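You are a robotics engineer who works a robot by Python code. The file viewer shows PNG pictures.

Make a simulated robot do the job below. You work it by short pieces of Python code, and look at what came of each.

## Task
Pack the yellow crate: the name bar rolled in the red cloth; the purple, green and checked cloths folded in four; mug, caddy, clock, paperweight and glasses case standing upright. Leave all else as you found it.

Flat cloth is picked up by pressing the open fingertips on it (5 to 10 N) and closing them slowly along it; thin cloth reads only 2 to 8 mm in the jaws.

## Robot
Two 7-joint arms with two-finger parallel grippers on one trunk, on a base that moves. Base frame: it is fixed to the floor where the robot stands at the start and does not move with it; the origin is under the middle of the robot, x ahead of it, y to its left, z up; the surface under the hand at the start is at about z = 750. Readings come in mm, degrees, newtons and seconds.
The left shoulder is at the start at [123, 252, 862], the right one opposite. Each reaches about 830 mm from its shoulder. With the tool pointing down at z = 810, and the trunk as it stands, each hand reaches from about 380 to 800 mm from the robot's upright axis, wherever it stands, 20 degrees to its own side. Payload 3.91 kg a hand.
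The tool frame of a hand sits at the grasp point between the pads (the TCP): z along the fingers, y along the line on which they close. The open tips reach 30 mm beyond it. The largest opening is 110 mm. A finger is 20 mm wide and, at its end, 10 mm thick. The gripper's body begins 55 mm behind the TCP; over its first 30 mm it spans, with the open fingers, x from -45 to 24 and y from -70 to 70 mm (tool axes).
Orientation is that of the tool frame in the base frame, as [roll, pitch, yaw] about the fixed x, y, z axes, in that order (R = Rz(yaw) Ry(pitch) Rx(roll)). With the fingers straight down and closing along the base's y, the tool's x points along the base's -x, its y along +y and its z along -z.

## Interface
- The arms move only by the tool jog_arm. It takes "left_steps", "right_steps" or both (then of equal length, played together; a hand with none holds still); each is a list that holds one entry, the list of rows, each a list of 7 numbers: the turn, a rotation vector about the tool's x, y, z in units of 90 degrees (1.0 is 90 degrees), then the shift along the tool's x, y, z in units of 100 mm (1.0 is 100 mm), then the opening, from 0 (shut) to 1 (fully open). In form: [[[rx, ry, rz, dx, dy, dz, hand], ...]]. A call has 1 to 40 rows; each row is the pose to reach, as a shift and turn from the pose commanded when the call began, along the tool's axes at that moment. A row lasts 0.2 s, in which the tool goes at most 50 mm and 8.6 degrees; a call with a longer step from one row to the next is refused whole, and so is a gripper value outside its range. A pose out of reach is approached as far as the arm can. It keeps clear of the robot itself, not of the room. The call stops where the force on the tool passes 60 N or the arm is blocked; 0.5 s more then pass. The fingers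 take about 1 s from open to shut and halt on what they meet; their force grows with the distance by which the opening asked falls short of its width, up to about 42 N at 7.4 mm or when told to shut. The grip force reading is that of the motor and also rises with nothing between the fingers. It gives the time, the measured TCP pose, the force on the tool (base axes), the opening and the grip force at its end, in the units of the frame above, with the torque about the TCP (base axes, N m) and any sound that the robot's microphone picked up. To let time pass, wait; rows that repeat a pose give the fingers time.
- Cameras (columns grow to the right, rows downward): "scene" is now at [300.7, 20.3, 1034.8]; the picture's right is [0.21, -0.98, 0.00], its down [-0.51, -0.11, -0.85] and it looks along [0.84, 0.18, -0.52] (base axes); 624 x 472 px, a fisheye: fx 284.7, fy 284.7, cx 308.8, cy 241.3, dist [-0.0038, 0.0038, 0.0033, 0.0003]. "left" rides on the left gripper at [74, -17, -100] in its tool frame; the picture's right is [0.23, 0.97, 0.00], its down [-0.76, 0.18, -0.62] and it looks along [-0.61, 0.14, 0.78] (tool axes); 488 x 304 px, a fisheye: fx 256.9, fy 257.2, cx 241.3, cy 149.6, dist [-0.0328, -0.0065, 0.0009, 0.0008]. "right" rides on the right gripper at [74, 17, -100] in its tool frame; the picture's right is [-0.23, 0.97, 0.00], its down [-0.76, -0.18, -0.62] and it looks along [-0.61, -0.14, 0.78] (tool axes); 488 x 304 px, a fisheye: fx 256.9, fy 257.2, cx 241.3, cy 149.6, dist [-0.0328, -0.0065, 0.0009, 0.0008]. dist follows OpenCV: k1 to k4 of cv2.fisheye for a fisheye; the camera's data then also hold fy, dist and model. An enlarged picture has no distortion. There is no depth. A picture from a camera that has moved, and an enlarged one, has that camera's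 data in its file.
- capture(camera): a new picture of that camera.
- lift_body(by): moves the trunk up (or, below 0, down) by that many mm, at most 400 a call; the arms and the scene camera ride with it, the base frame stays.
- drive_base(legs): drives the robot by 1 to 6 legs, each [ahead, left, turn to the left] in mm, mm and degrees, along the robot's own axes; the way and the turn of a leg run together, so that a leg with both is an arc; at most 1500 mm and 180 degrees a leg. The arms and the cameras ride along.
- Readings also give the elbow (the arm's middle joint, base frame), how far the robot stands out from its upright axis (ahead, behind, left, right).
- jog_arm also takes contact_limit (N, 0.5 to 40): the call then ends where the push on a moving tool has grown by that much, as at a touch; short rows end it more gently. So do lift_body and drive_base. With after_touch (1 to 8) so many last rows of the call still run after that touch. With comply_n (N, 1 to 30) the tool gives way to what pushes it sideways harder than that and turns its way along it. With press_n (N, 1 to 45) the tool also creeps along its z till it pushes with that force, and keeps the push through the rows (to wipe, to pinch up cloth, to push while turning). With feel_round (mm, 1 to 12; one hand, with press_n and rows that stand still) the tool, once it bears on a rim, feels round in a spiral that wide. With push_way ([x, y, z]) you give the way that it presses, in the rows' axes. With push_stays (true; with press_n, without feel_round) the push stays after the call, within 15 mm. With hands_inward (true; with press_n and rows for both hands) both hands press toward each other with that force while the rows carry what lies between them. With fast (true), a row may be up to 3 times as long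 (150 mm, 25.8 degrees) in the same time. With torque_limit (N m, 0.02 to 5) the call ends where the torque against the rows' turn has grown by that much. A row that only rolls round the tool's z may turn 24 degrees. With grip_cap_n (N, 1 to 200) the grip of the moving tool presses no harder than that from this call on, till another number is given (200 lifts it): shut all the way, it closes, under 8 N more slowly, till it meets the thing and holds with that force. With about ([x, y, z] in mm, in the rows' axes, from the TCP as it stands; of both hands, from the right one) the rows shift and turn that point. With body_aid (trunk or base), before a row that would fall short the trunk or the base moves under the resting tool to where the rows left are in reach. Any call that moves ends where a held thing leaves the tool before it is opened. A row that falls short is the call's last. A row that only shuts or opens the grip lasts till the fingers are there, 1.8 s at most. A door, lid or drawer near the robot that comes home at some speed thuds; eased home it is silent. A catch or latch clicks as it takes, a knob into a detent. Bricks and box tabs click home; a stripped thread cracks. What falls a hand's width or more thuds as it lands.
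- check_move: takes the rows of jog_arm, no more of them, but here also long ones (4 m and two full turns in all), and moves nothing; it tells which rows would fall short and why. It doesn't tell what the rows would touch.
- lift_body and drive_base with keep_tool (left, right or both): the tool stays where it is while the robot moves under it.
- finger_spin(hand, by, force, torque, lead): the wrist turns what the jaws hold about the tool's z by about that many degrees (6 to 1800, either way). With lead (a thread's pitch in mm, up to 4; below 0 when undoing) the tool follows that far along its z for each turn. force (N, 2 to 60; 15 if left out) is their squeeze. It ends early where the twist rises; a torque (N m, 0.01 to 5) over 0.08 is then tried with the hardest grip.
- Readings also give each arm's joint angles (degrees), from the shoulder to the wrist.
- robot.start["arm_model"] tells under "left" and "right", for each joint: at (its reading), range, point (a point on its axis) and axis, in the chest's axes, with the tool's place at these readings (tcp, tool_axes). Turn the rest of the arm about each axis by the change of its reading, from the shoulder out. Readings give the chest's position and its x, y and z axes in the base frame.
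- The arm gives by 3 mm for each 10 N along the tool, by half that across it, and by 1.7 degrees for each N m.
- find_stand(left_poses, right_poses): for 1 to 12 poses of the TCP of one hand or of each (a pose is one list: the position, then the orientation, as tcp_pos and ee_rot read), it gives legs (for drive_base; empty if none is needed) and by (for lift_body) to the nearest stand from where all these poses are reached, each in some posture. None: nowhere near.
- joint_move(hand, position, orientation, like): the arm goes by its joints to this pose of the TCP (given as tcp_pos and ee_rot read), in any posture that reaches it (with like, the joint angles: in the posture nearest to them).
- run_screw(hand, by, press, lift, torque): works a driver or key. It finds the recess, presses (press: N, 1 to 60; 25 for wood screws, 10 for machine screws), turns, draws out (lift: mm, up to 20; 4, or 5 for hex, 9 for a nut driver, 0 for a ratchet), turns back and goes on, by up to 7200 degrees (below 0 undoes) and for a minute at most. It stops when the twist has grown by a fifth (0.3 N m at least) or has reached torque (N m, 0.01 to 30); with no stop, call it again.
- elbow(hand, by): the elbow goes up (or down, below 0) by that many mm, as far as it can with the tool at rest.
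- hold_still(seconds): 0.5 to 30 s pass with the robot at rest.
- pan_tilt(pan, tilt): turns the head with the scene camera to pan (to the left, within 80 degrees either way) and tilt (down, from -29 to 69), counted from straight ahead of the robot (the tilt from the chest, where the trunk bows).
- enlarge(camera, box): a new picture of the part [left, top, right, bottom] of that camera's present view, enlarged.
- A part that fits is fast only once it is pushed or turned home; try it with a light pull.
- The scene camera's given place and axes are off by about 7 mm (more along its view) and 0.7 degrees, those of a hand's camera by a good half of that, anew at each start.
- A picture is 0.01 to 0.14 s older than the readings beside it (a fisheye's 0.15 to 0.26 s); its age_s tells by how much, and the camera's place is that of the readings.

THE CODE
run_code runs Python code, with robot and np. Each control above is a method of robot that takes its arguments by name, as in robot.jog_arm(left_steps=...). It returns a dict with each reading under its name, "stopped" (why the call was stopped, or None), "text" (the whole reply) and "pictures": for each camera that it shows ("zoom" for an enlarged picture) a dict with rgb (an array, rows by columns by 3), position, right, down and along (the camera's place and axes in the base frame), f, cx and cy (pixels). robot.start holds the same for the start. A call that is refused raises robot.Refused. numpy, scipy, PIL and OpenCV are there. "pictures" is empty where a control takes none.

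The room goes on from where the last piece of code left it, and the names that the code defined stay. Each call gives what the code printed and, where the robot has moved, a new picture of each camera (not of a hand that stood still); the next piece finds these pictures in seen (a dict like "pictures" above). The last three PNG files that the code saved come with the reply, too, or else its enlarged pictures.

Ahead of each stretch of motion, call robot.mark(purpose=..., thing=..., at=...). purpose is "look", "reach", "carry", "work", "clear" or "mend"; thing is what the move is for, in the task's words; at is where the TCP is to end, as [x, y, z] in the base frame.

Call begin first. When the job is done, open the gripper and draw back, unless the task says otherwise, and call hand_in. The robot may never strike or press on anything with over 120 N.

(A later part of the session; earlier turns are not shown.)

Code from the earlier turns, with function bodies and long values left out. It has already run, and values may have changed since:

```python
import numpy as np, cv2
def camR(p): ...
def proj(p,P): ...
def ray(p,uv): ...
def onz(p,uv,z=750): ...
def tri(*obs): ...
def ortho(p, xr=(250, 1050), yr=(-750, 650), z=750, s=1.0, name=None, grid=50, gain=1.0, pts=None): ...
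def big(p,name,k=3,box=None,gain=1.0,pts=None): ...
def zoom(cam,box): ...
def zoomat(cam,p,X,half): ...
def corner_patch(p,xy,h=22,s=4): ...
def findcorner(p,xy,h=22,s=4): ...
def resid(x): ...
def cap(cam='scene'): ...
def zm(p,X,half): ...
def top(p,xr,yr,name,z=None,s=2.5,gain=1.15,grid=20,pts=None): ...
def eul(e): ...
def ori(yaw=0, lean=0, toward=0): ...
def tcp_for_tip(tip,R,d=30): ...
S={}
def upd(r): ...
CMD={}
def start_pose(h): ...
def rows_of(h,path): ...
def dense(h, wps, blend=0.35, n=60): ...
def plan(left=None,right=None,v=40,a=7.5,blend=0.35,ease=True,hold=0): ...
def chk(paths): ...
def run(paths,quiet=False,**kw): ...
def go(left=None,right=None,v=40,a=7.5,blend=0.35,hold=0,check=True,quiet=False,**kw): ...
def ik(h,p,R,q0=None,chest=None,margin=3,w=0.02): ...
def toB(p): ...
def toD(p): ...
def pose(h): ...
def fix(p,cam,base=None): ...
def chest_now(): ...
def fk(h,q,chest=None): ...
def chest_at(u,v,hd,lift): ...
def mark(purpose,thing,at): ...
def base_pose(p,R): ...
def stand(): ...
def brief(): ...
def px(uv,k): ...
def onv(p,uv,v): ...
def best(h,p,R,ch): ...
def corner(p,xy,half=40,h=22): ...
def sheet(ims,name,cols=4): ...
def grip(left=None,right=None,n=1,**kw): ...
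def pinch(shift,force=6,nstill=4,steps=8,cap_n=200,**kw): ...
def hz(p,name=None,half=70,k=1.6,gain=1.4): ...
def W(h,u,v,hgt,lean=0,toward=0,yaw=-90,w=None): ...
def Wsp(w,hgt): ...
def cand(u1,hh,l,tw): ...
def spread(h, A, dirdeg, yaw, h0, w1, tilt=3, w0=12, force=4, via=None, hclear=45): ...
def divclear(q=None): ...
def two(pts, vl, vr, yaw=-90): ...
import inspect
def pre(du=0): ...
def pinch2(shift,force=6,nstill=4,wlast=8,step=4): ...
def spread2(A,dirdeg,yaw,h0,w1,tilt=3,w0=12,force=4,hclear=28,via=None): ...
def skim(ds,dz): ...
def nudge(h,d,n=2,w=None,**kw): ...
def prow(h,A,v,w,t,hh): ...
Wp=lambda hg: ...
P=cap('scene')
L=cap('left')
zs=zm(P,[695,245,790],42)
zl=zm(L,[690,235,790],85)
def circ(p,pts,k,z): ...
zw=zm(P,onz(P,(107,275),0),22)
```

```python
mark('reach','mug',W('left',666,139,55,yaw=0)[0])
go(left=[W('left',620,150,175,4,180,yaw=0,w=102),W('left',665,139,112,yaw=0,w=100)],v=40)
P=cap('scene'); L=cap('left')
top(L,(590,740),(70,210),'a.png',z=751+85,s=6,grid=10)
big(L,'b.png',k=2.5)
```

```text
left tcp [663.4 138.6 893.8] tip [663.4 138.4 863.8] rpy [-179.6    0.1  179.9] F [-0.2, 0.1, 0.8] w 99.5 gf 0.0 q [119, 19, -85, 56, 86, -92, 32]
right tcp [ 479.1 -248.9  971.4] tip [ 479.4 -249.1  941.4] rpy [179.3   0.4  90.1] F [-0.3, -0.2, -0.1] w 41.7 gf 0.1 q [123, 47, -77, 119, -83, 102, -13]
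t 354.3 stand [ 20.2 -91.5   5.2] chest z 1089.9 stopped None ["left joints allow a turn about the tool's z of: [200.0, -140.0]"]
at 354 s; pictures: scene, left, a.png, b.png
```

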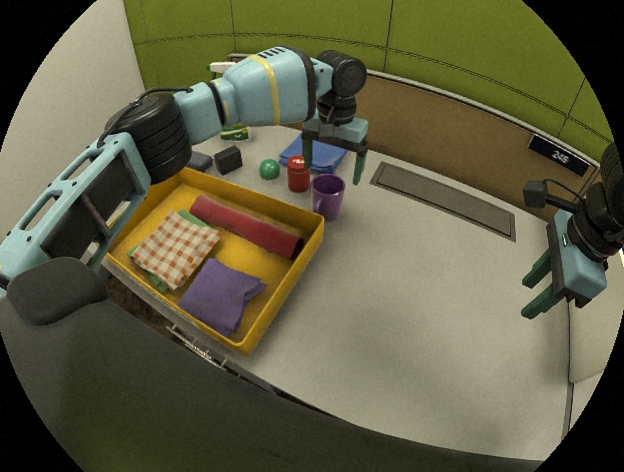

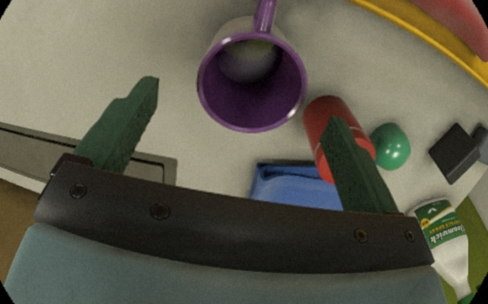

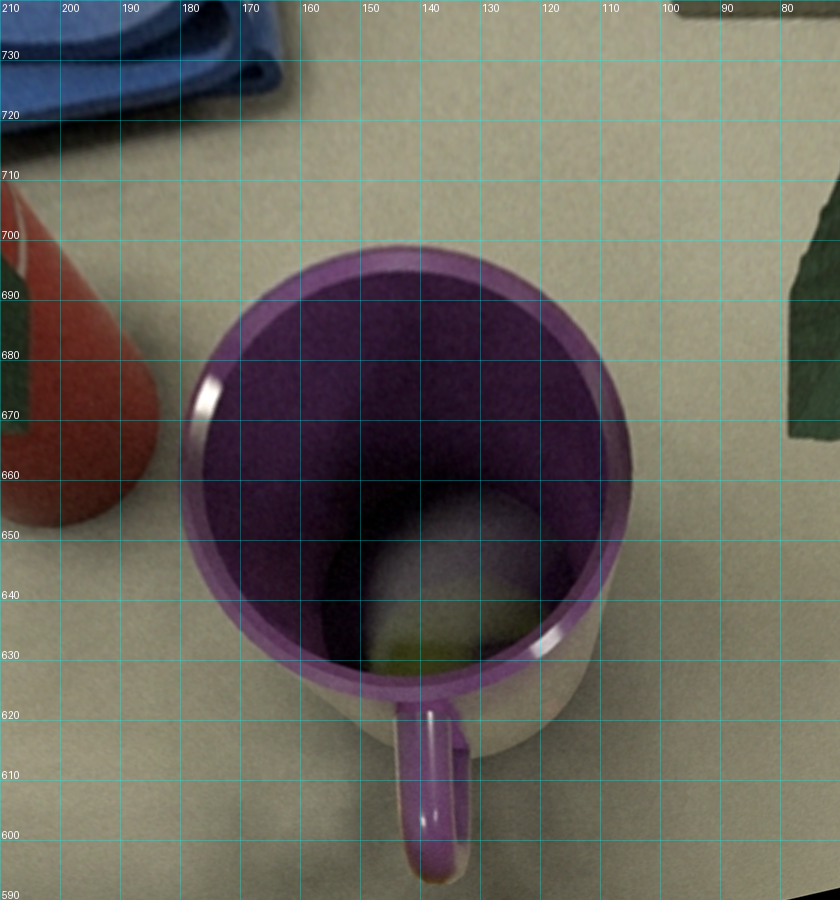

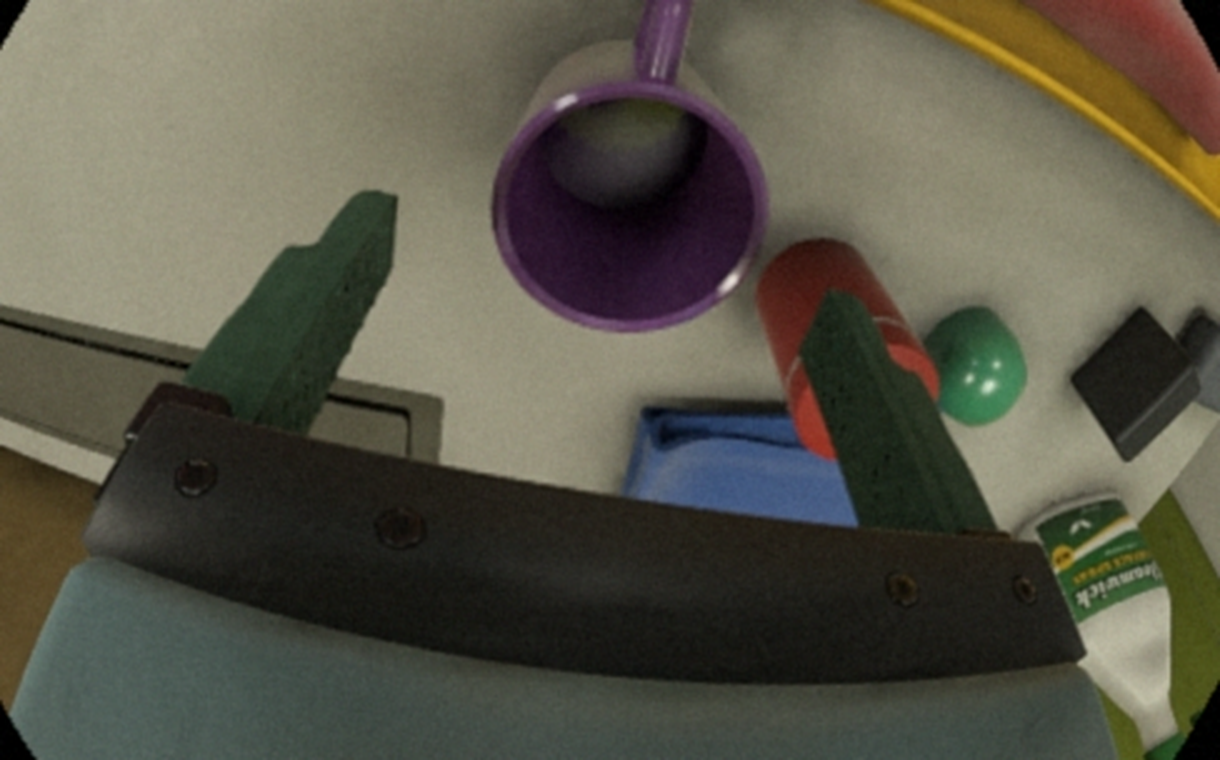

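```python
go(left=[W('left',661.5,142,92,yaw=0,w=100),W('left',661.5,142,52,yaw=0,w=94)],v=20,quiet=True)
f0=S['left_ft_force']
grip(left=0,grip_cap_n=25); print(f0,S['left_torque'])
P=cap('scene'); z=zm(P,[661,142,820],45); big(z,'a.png',k=1.5,gain=1.2)
```

```text
left tcp [661.1 142.  833.5] tip [661.1 141.9 803.5] rpy [-179.7    0.   179.9] F [0.2, 0.4, 0.4] w 72.2 gf 22.0 q [115, 19, -87, 56, 85, -87, 32]
right tcp [ 479.  -249.   971.3] tip [ 479.3 -249.2  941.3] rpy [179.3   0.4  90.1] F [-0.4, -0.3, -0.1] w 41.7 gf 0.1 q [123, 47, -77, 119, -83, 102, -13]
t 357.1 stand [ 20.2 -91.5   5.2] chest z 1089.2 stopped None ["left joints allow a turn about the tool's z of: [200.0, -140.0]"]
[0.0, 0.1, 0.4] [-0.01, 0.02, 0.01]
at 357 s; pictures: scene, left, a.png
```

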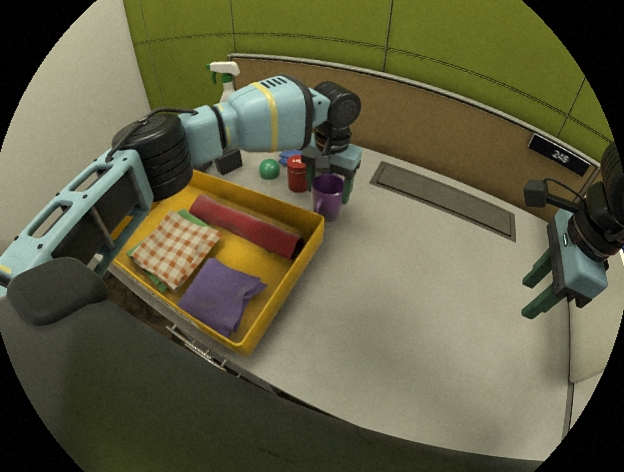

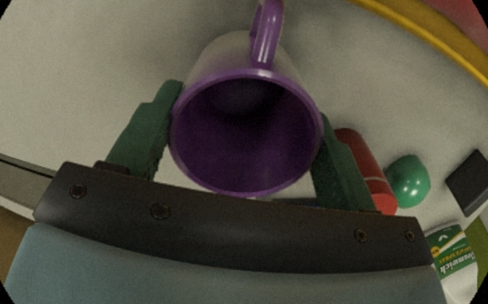

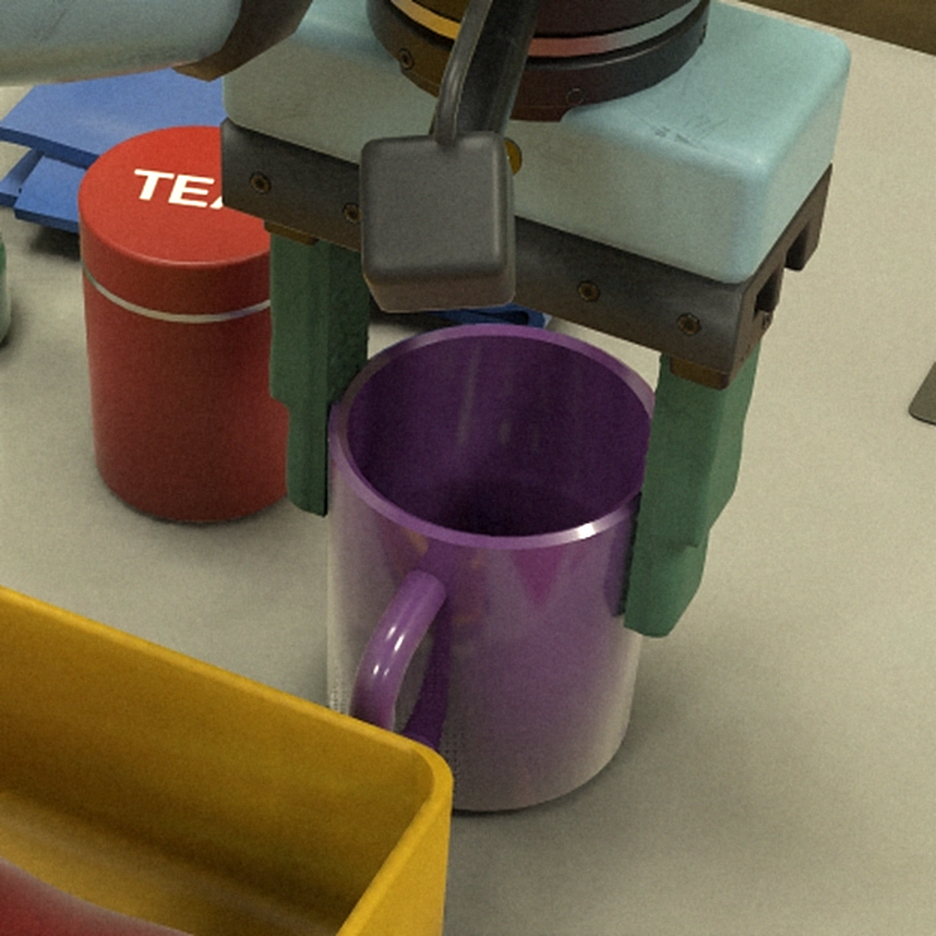

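```python
mark('carry','mug',W('left',537,487,57,yaw=0)[0])
go(left=[W('left',661.5,142,135,yaw=0),W('left',640,160,168,yaw=0),W('left',560,235,168,yaw=0)],v=30); print(S['left_torque'])
P=cap('scene')
zc=zm(P,[690,530,775],32); big(zc,'a.png',k=2,gain=1.6)
T2={'mugP':W('left',537,487,57,yaw=0),'cad':W('left',719,242,25,14,180,yaw=0),'cadP':W('left',432,510,30,14,90,yaw=-90),'pw':W('left',726,339,6,12,180,yaw=0),'pwP':W('left',345,510,11,12,90,yaw=-90),
 'clk':W('left',705,475,15,yaw=-45),'clkP':W('left',350,136,20,yaw=-90),'clkP+':W('left',350,136,120,yaw=-90),'case':W('left',665,590,5,yaw=-90),'caseP':W('left',460,205,10,yaw=-90)}
for sv in(90,130,170,210):
    ch=chest_at(2,sv,0,213); o=[]
    for k,w in T2.items():
        q,e=best('left',w[0],w[1],ch); o.append(f"{k}:{e:.0f}/{q[3]:.0f}")
    print(sv,' '.join(o))
```

```text
left tcp [558.6 235.5 948.9] tip [558.6 235.2 918.9] rpy [-179.6    0.   179.8] F [-0.1, -0.2, -2.2] w 72.2 gf 22.4 q [122, 45, -81, 90, 91, -99, 40]
right tcp [ 479.3 -249.   971.2] tip [ 479.6 -249.3  941.2] rpy [179.3   0.4  90.1] F [-0.5, -0.2, -0.3] w 41.7 gf 0.0 q [123, 47, -77, 119, -83, 102, -13]
t 359.3 stand [ 20.2 -91.5   5.2] chest z 1089.2 stopped None ["left joints allow a turn about the tool's z of: [210.0, -130.0]"]
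[0.03, -0.02, 0.01]
90 mugP:0/93 cad:0/52 cadP:0/108 pw:0/47 pwP:0/124 clk:3/11 clkP:0/125 clkP+:0/127 case:2/11 caseP:0/110
130 mugP:0/96 cad:0/47 cadP:0/113 pw:0/46 pwP:0/128 clk:0/21 clkP:0/119 clkP+:0/121 case:0/33 caseP:0/106
170 mugP:0/98 cad:0/41 cadP:0/116 pw:0/44 pwP:0/132 clk:0/28 clkP:0/113 clkP+:0/115 case:0/42 caseP:0/102
210 mugP:0/99 cad:0/30 cadP:0/119 pw:0/39 pwP:0/135 clk:0/30 clkP:0/106 clkP+:0/108 case:0/48 caseP:0/97
at 359 s; pictures: scene, left, a.png
```

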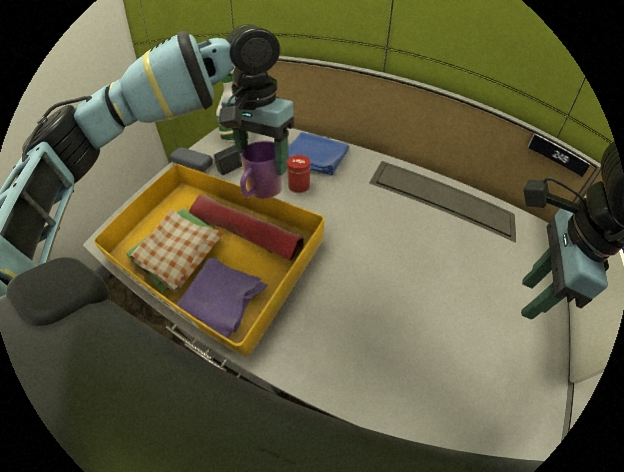

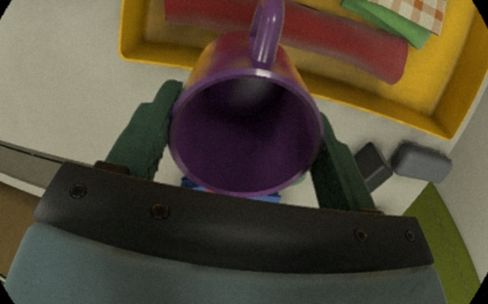

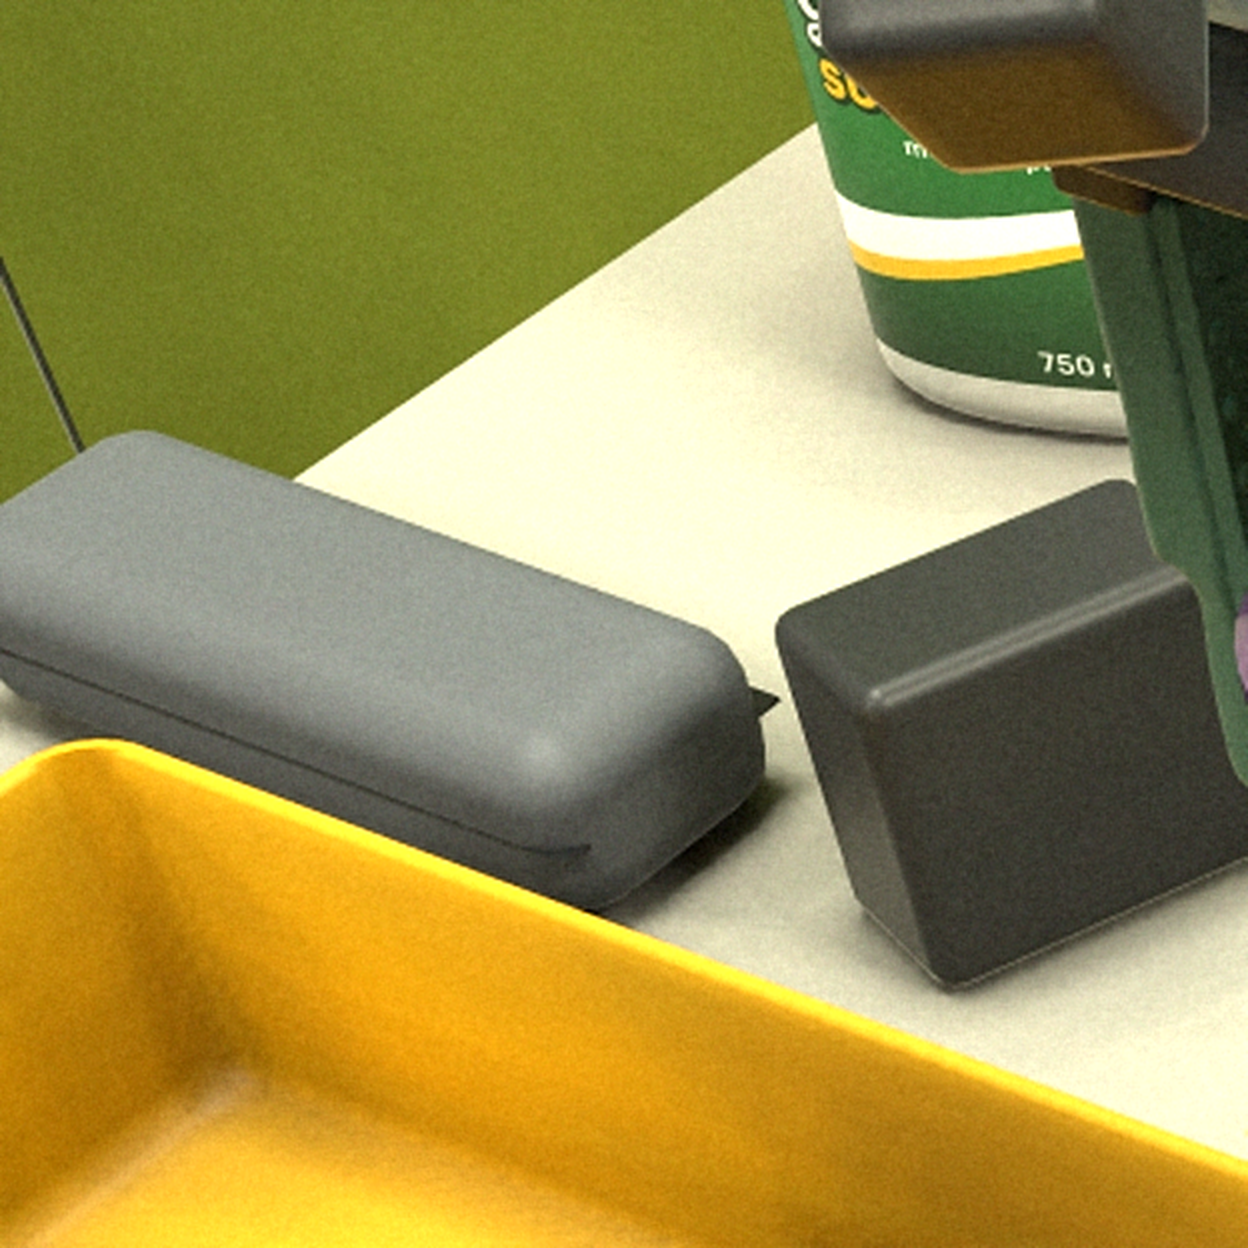

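```python
r=upd(robot.drive_base(legs=[[-2,243,-5.2]])); CMD.clear(); brief()
P=cap('scene'); L=cap('left')
top(P,(270,800),(90,680),'a.png',z=757,s=2,grid=20)
top(L,(400,640),(360,600),'b.png',z=756,s=4,grid=10)
```

```text
left tcp [573.  422.9 948.8] tip [573.  422.7 918.8] rpy [-179.7   -0.   174.7] F [-0.2, 0.2, -2.0] w 72.2 gf 22.6 q [122, 45, -81, 90, 91, -99, 39]
right tcp [449.9 -52.2 971.3] tip [450.2 -52.4 941.3] rpy [179.3   0.4  85. ] F [-0.4, 0.0, -0.2] w 41.7 gf 0.1 q [123, 47, -77, 119, -83, 102, -13]
t 362.4 stand [  5.5 151.3   0.1] chest z 1089.0 stopped None []
at 362 s; pictures: scene, right, left, a.png, b.png
```

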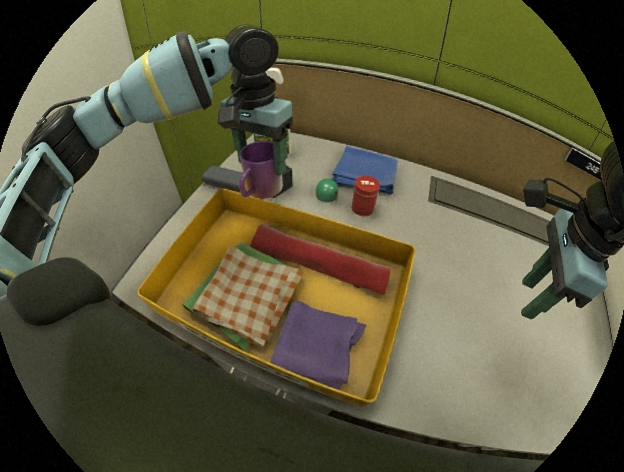

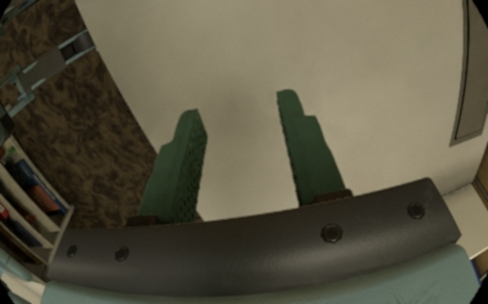

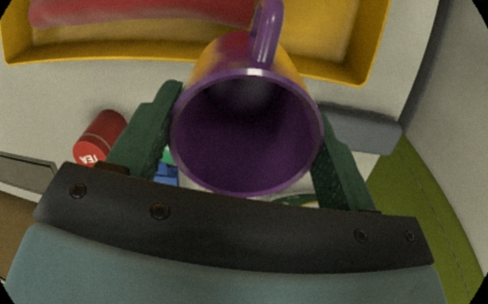

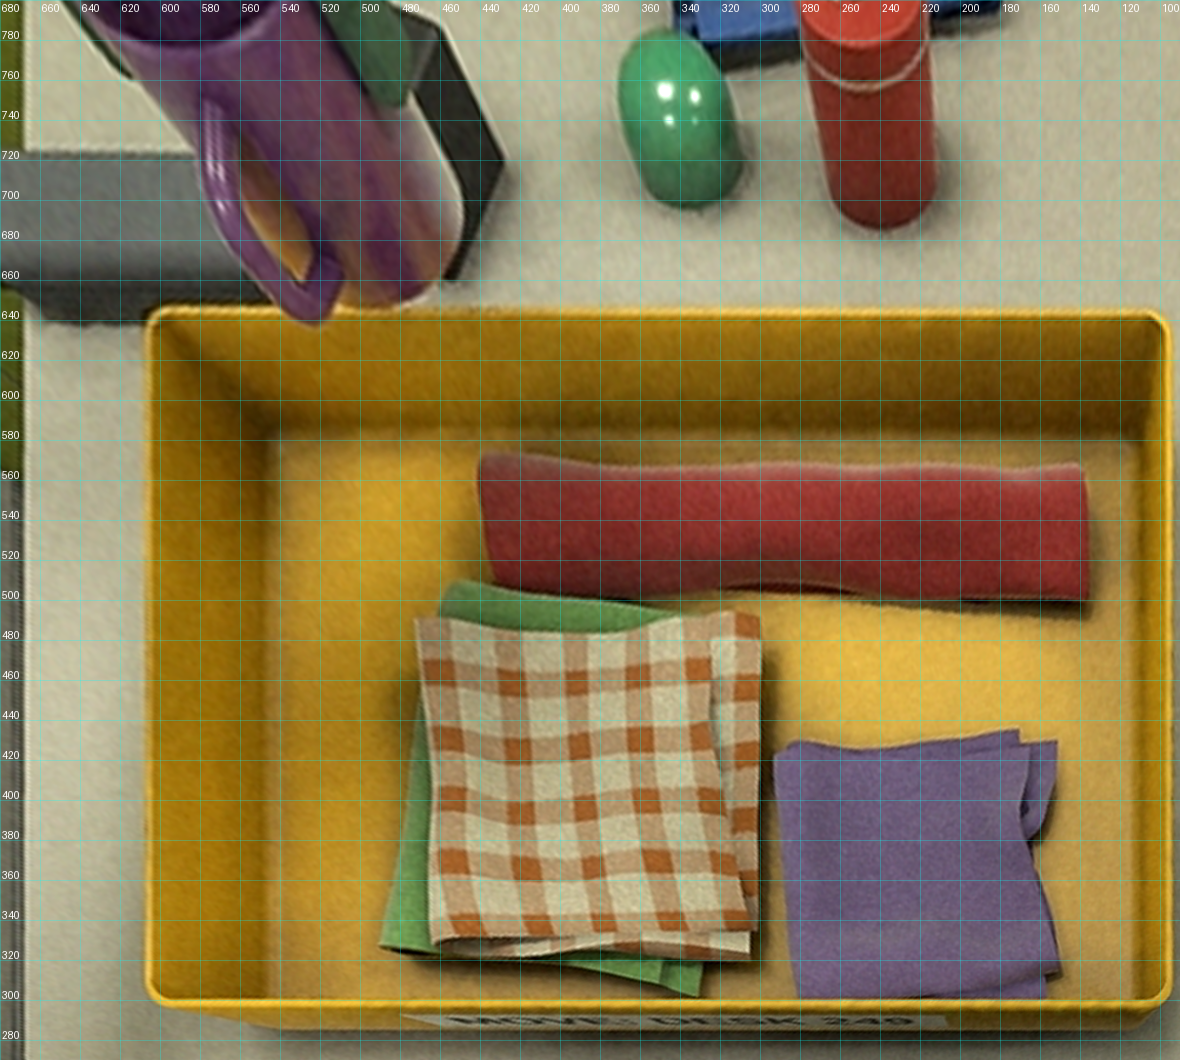

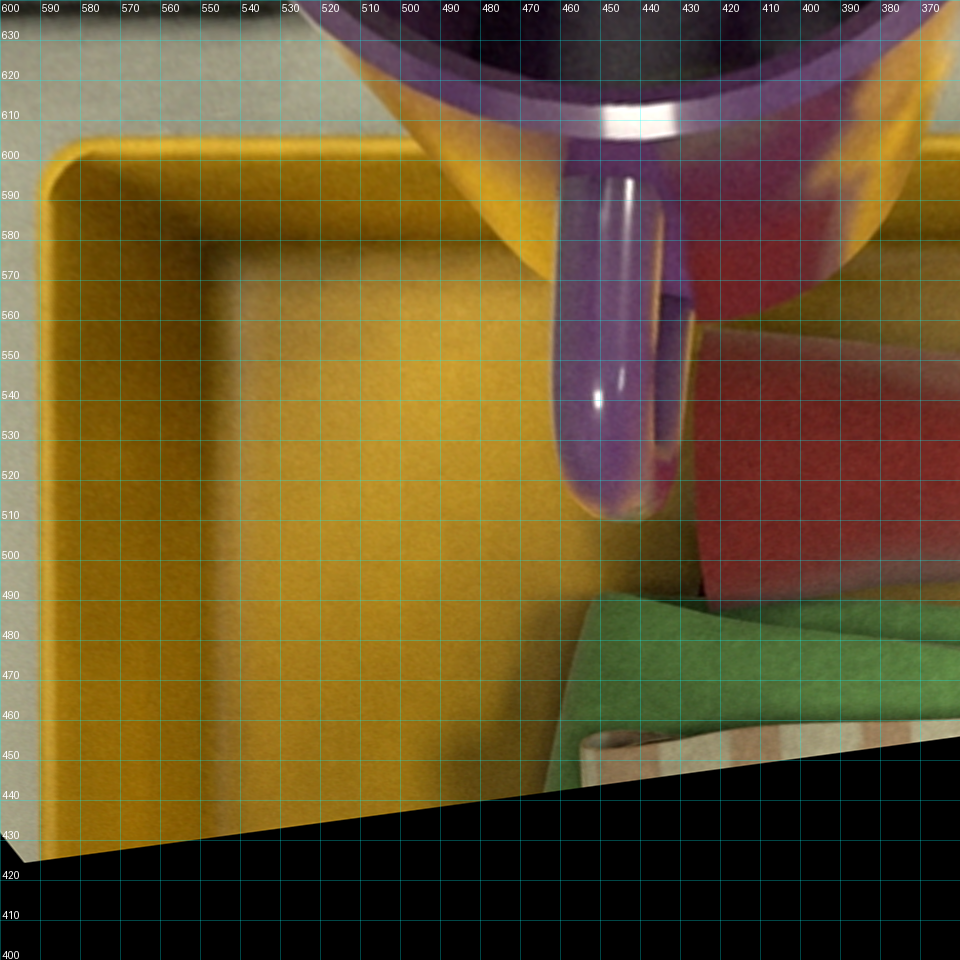

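```python
mark('carry','mug',W('left',534,485,57,yaw=0)[0])
go(left=[W('left',538,480,160,yaw=-1),W('left',534,485,125,yaw=0),W('left',534,485,66,yaw=0)],v=30)
go(left=[W('left',534,485,52,yaw=0)],v=3,contact_limit=3)
P=cap('scene'); z=zm(P,[530,485,800],45); big(z,'a.png',k=1.6,gain=1.2)
```

```text
left tcp [534.1 484.6 846.9] tip [534.  484.6 816.9] rpy [-180.    -0.1 -179.9] F [-0.1, 0.1, -2.2] w 72.2 gf 22.4 q [112, 57, -85, 99, 85, -88, 41]
right tcp [449.9 -52.3 971.3] tip [450.3 -52.5 941.3] rpy [179.3   0.4  85. ] F [-0.4, -0.2, -0.3] w 41.7 gf 0.0 q [123, 47, -77, 119, -83, 102, -13]
t 364.1 stand [  5.5 151.5   0.1] chest z 1089.1 stopped None ["left joints allow a turn about the tool's z of: [210.0, -130.0]"]
left tcp [534.2 485.  837.6] tip [534.2 485.  807.6] rpy [-180.    -0.1 -179.9] F [0.0, 0.0, -2.1] w 72.2 gf 22.8 q [111, 57, -85, 98, 84, -88, 41]
right tcp [449.8 -52.3 971.3] tip [450.2 -52.6 941.3] rpy [179.3   0.4  85. ] F [-0.4, -0.3, -0.1] w 41.7 gf 0.1 q [123, 47, -77, 119, -83, 102, -13]
t 365.7 stand [  5.5 151.4   0.1] chest z 1089.1 stopped stopped in row 6 (left hand): the force on the tool changed by as much as was asked; the commanded pose now lies on the row's line, as far along as the tool got ["left joints allow a turn about the tool's z of: [210.0, -130.0]", "stopped in row 6 (left hand): the force on the tool changed by as much as was asked; the commanded pose now lies on the row's line, as far along as the tool got"]
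at 366 s; pictures: scene, left, a.png
```

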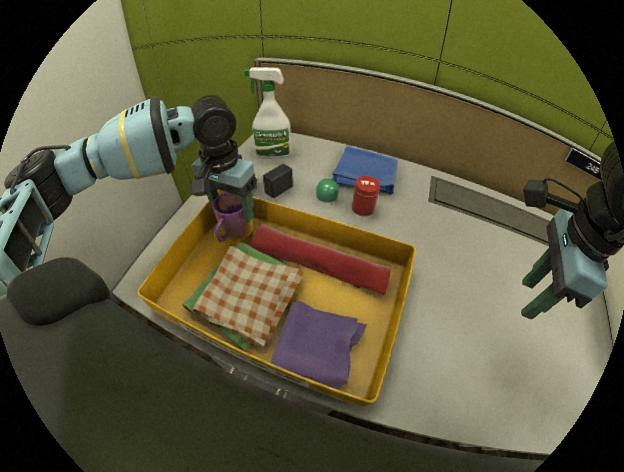

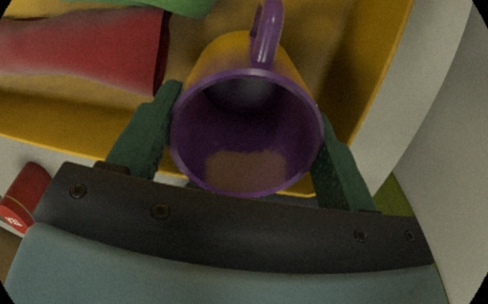

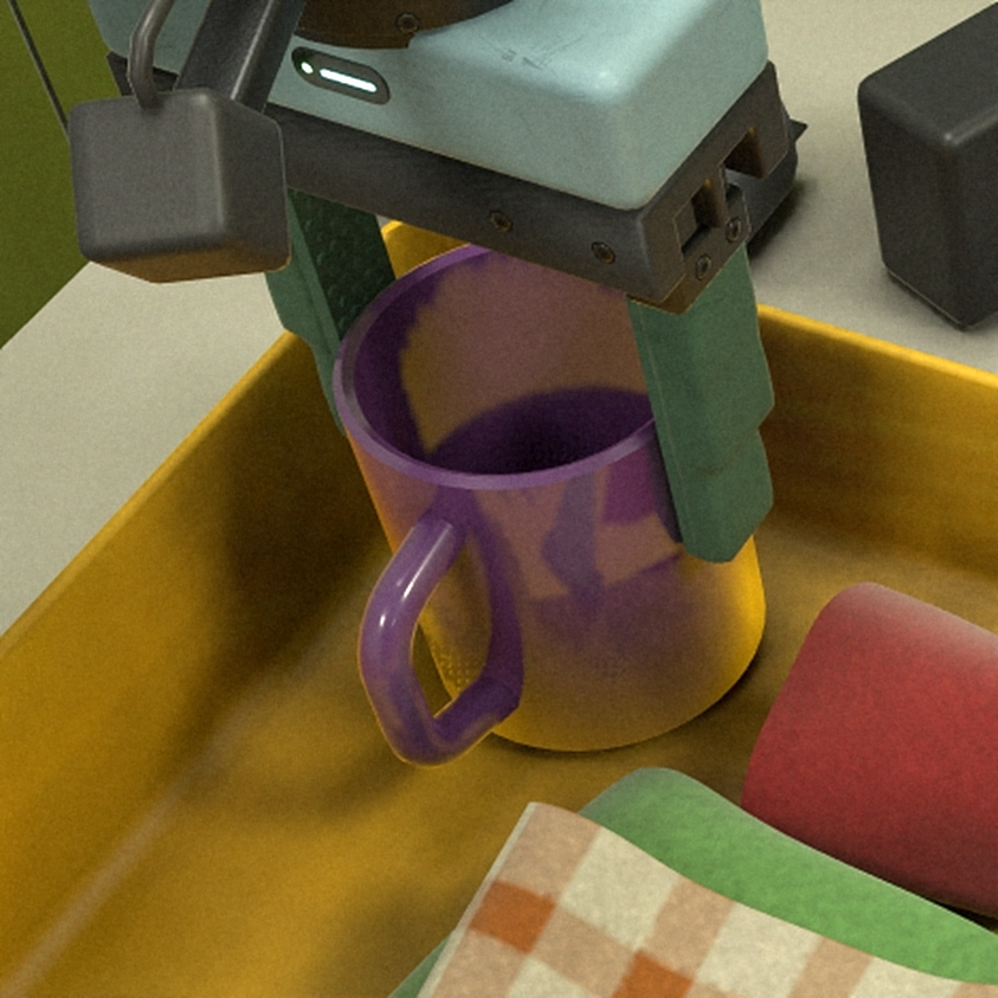

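```python
mark('clear','mug',W('left',536,483,125,yaw=0)[0])
p,R=pose('left'); CMD['left']=None
run({'left':[(p+[0,0,-0.7],R,0),(p+[0,0,-0.7],R,83),(p+[0,0,-0.7],R,83)]},quiet=True)
print(S['left_width'],S['left_ft_force'])
mark('reach','caddy',W('left',725,242,22,12,180,yaw=0)[0])
go(left=[W('left',534,485,100,yaw=0,w=83),W('left',560,450,150,3,180,yaw=0,w=83),W('left',680,275,150,10,180,yaw=0,w=82),W('left',715,242,108,12,180,yaw=0,w=82)],v=42)
P=cap('scene'); L=cap('left')
top(L,(650,790),(170,310),'a.png',z=751+79,s=6,grid=10)
big(L,'b.png',k=2.5)
```

```text
83.1 [-0.2, 0.0, 0.6]
left tcp [707.8 241.5 888.5] tip [714.1 241.4 859.2] rpy [-179.9   12.   180. ] F [0.2, 0.0, 0.6] w 83.1 gf 0.0 q [118, 8, -84, 48, 77, -83, 40]
right tcp [449.7 -52.2 971.4] tip [450.  -52.5 941.4] rpy [179.3   0.4  85. ] F [-0.3, 0.0, -0.1] w 41.7 gf 0.1 q [123, 47, -77, 119, -83, 102, -13]
t 369.3 stand [  5.5 151.5   0.1] chest z 1090.2 stopped None ["left joints allow a turn about the tool's z of: [210.0, -130.0]"]
at 369 s; pictures: scene, left, a.png, b.png
```

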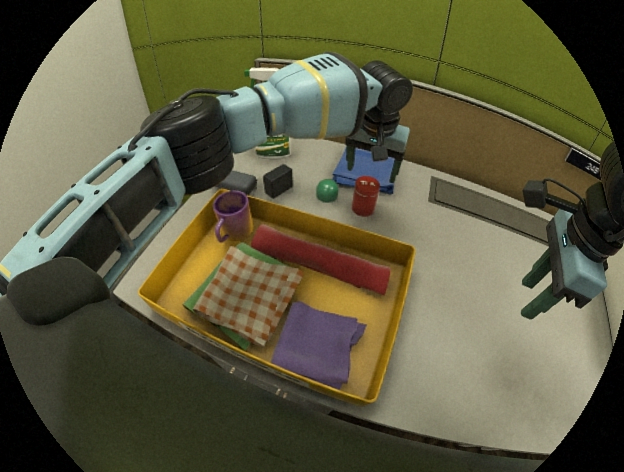

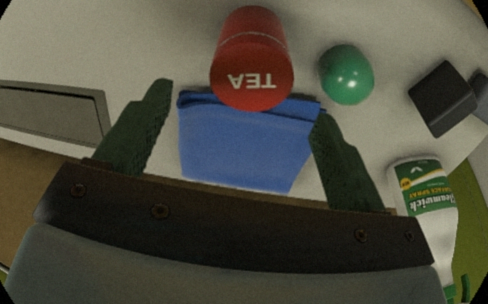

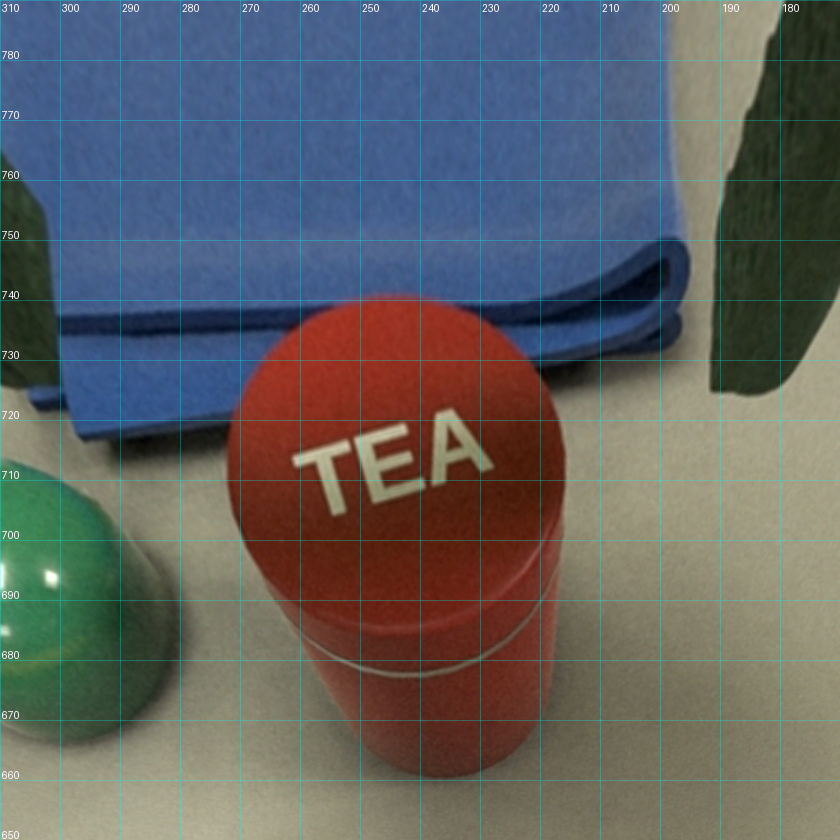

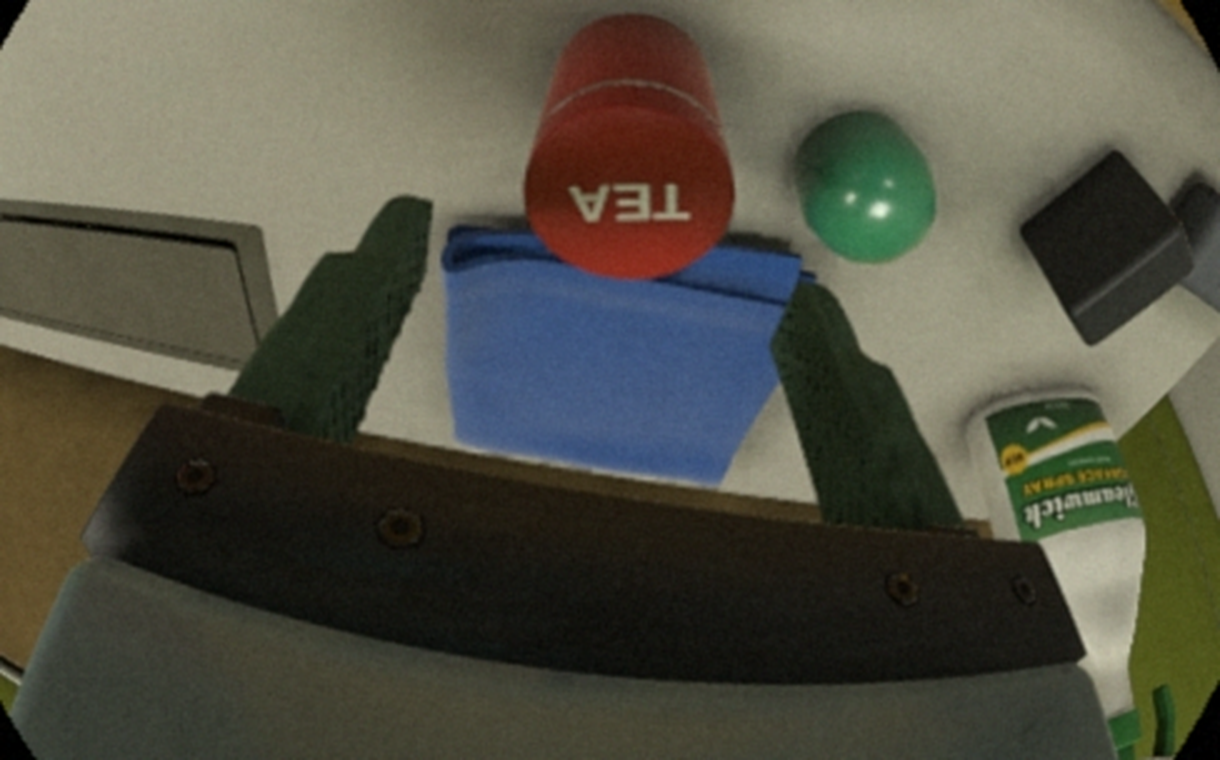

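```python
go(left=[W('left',718,244,80,12,180,yaw=0,w=80),W('left',718.5,244,22,12,180,yaw=0,w=74)],v=22,quiet=True)
f0=S['left_ft_force']
grip(left=0,grip_cap_n=25); print(f0,S['left_torque'])
P=cap('scene'); z=zm(P,[713,244,810],45); big(z,'a.png',k=1.5,gain=1.2)
```

```text
left tcp [711.1 243.4 802.6] tip [717.3 243.3 773.2] rpy [-179.9   11.9  180. ] F [0.0, 0.1, 0.6] w 55.4 gf 24.8 q [110, 5, -85, 42, 72, -76, 38]
right tcp [449.7 -52.3 971.3] tip [450.1 -52.6 941.3] rpy [179.3   0.4  85. ] F [-0.5, -0.1, -0.3] w 41.7 gf 0.2 q [123, 47, -77, 119, -83, 102, -13]
t 372.4 stand [  5.5 151.5   0.1] chest z 1090.1 stopped None ["left joints allow a turn about the tool's z of: [210.0, -130.0]"]
[0.2, -0.3, 0.7] [-0.01, 0.03, 0.02]
at 372 s; pictures: scene, left, a.png
```

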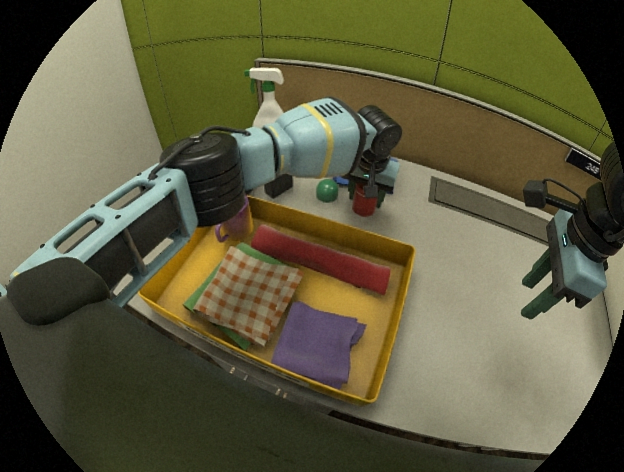

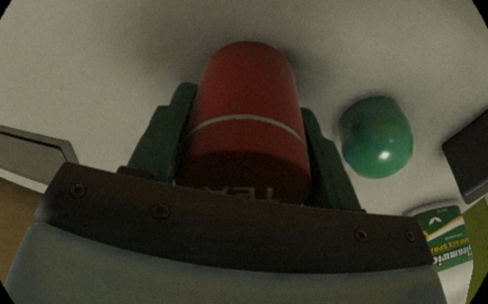

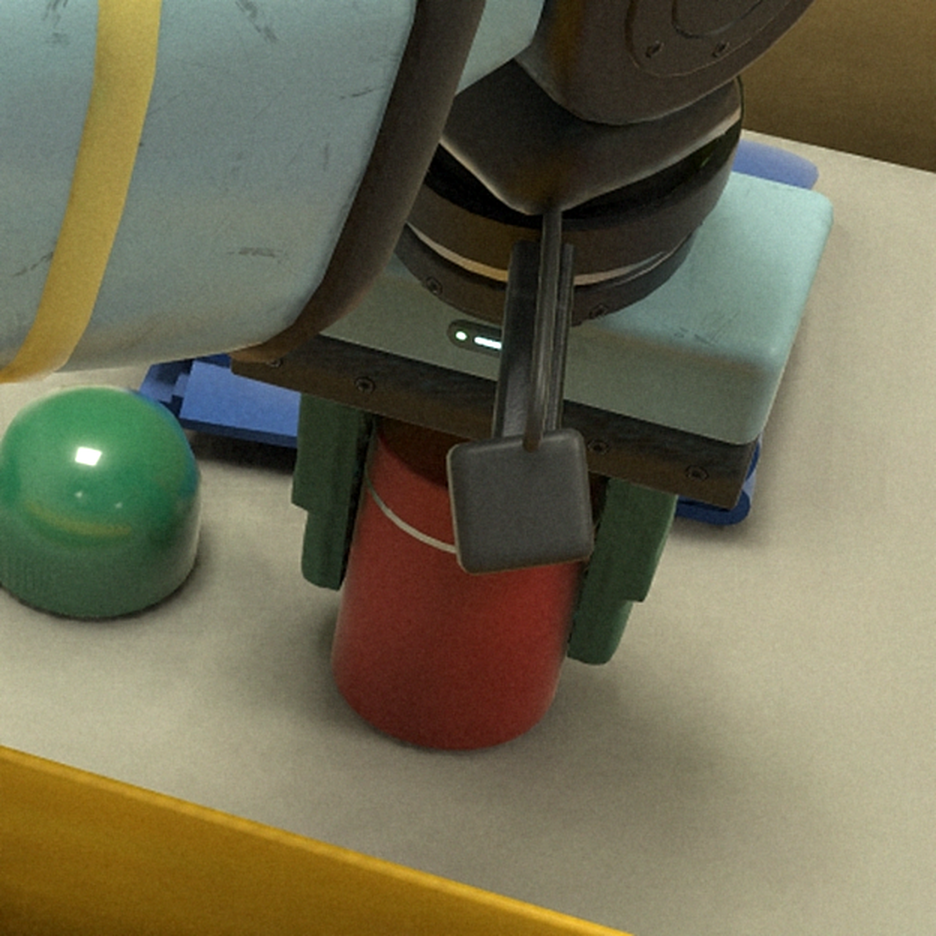

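```python
def Wl(u,v,h,psi,lean=12,w=None): return W('left',u,v,h,lean,180+psi,yaw=psi,w=w)
mark('carry','caddy',Wl(438,507,27,-90)[0])
go(left=[Wl(716,244,95,0),Wl(670,270,135,-12),Wl(520,395,138,-60),Wl(440,503,125,-90),Wl(438,507,100,-90)],v=38); print(S['left_torque'])
P=cap('scene'); L=cap('left')
z=zm(P,[440,500,810],55); big(z,'a.png',k=1.8,gain=1.2)
top(L,(330,560),(400,600),'b.png',z=756,s=4,grid=10)
```

```text
left tcp [437.3 513.  879.8] tip [437.4 506.9 850.4] rpy [179.8  11.8  89.9] F [-0.1, -0.1, -0.4] w 55.4 gf 24.6 q [108, 78, -77, 117, 96, -83, -52]
right tcp [449.8 -52.4 971.3] tip [450.2 -52.7 941.3] rpy [179.3   0.4  85. ] F [-0.4, -0.2, 0.0] w 41.7 gf 0.1 q [123, 47, -77, 119, -83, 102, -13]
t 376.1 stand [  5.5 151.4   0.1] chest z 1090.0 stopped None ["left joints allow a turn about the tool's z of: [120.0, -220.0]"]
[0.03, -0.01, 0.0]
at 376 s; pictures: scene, left, a.png, b.png
```

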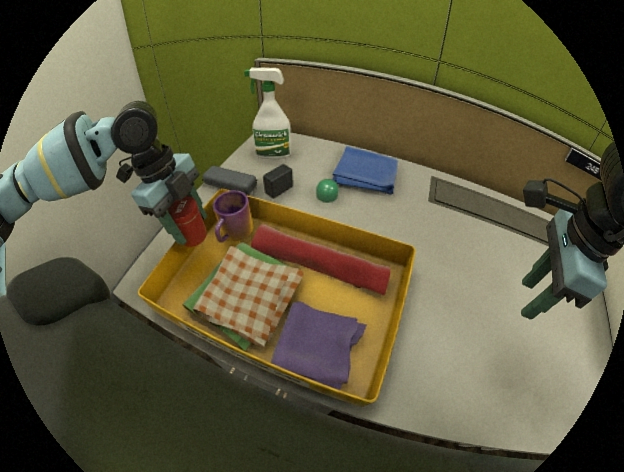

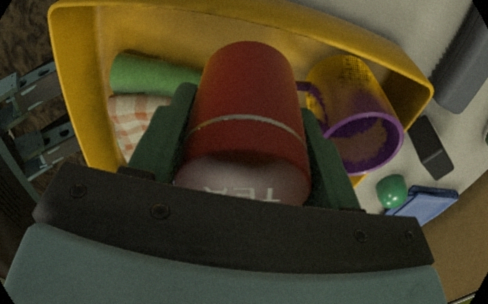

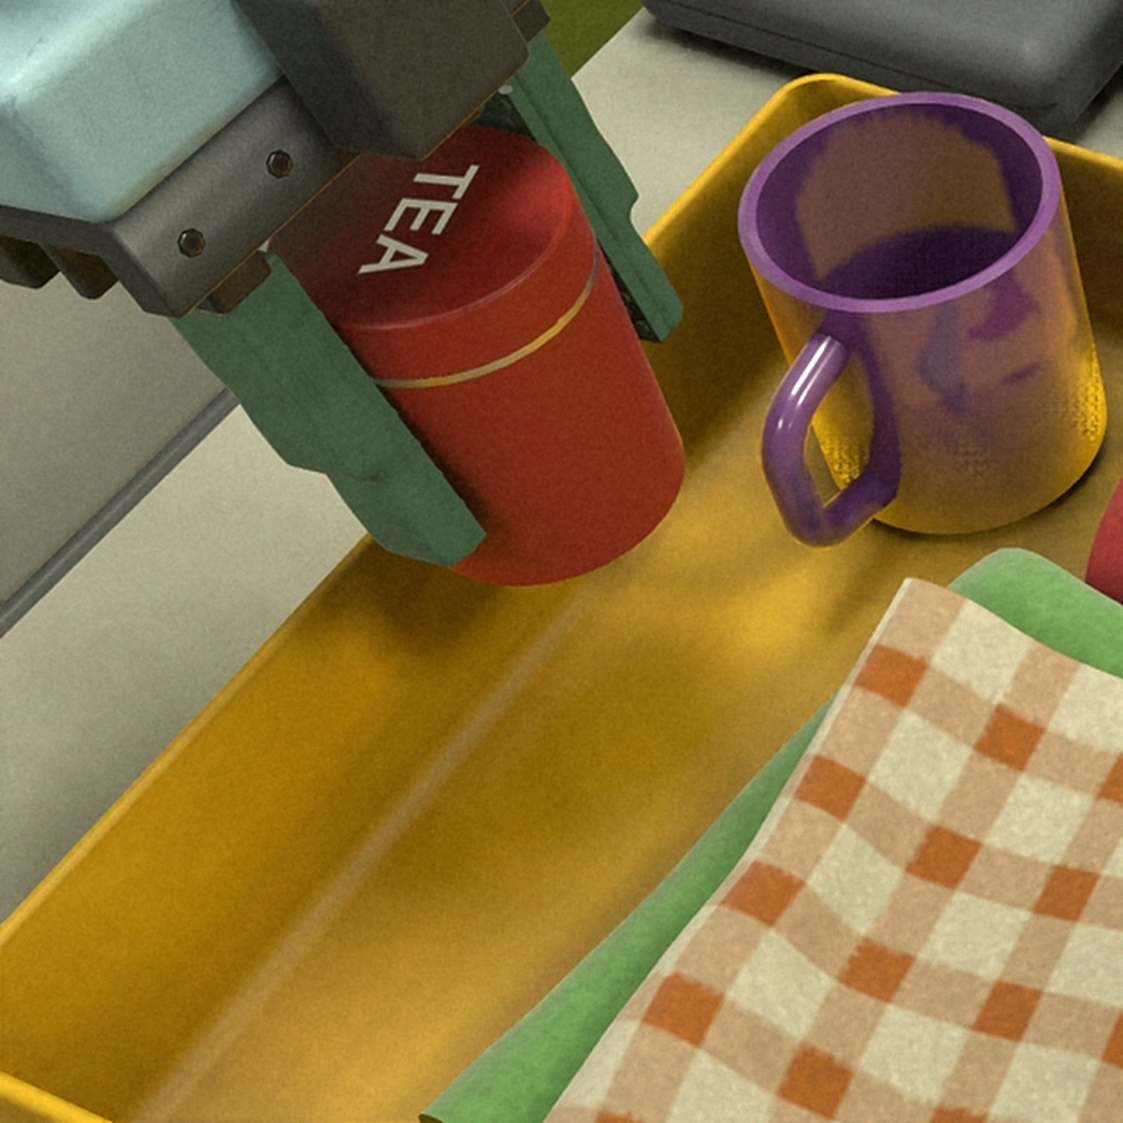

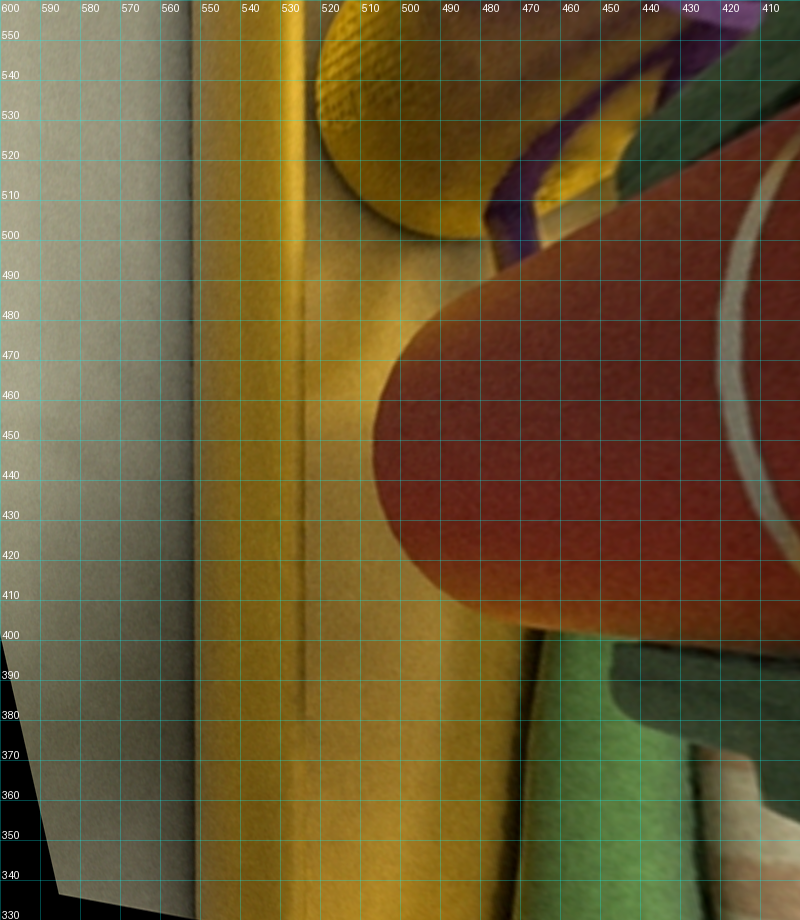

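```python
go(left=[Wl(437.5,506,35,-90)],v=22,quiet=True); print(S['left_ft_force'])
go(left=[Wl(437.5,506,22,-90)],v=3,contact_limit=2.5)
P=cap('scene'); z=zm(P,[440,500,800],48); big(z,'a.png',k=1.6,gain=1.2)
```

```text
[0.0, -0.1, -0.4]
left tcp [437.  512.2 806.7] tip [437.2 505.9 777.4] rpy [179.7  12.1  89.9] F [0.2, 0.0, 0.7] w 55.4 gf 25.0 q [102, 77, -84, 115, 90, -73, -54]
right tcp [449.7 -52.4 971.3] tip [450.1 -52.7 941.3] rpy [179.3   0.4  85. ] F [-0.5, -0.1, -0.2] w 41.7 gf 0.0 q [123, 47, -77, 119, -83, 102, -13]
t 379.0 stand [  5.5 151.5   0.1] chest z 1090.2 stopped stopped in row 5 (left hand): the force on the tool changed by as much as was asked; the commanded pose now lies on the row's line, as far along as the tool got ["left joints allow a turn about the tool's z of: [110.0, -220.0]", "stopped in row 5 (left hand): the force on the tool changed by as much as was asked; the commanded pose now lies on the row's line, as far along as the tool got"]
at 379 s; pictures: scene, left, a.png
```

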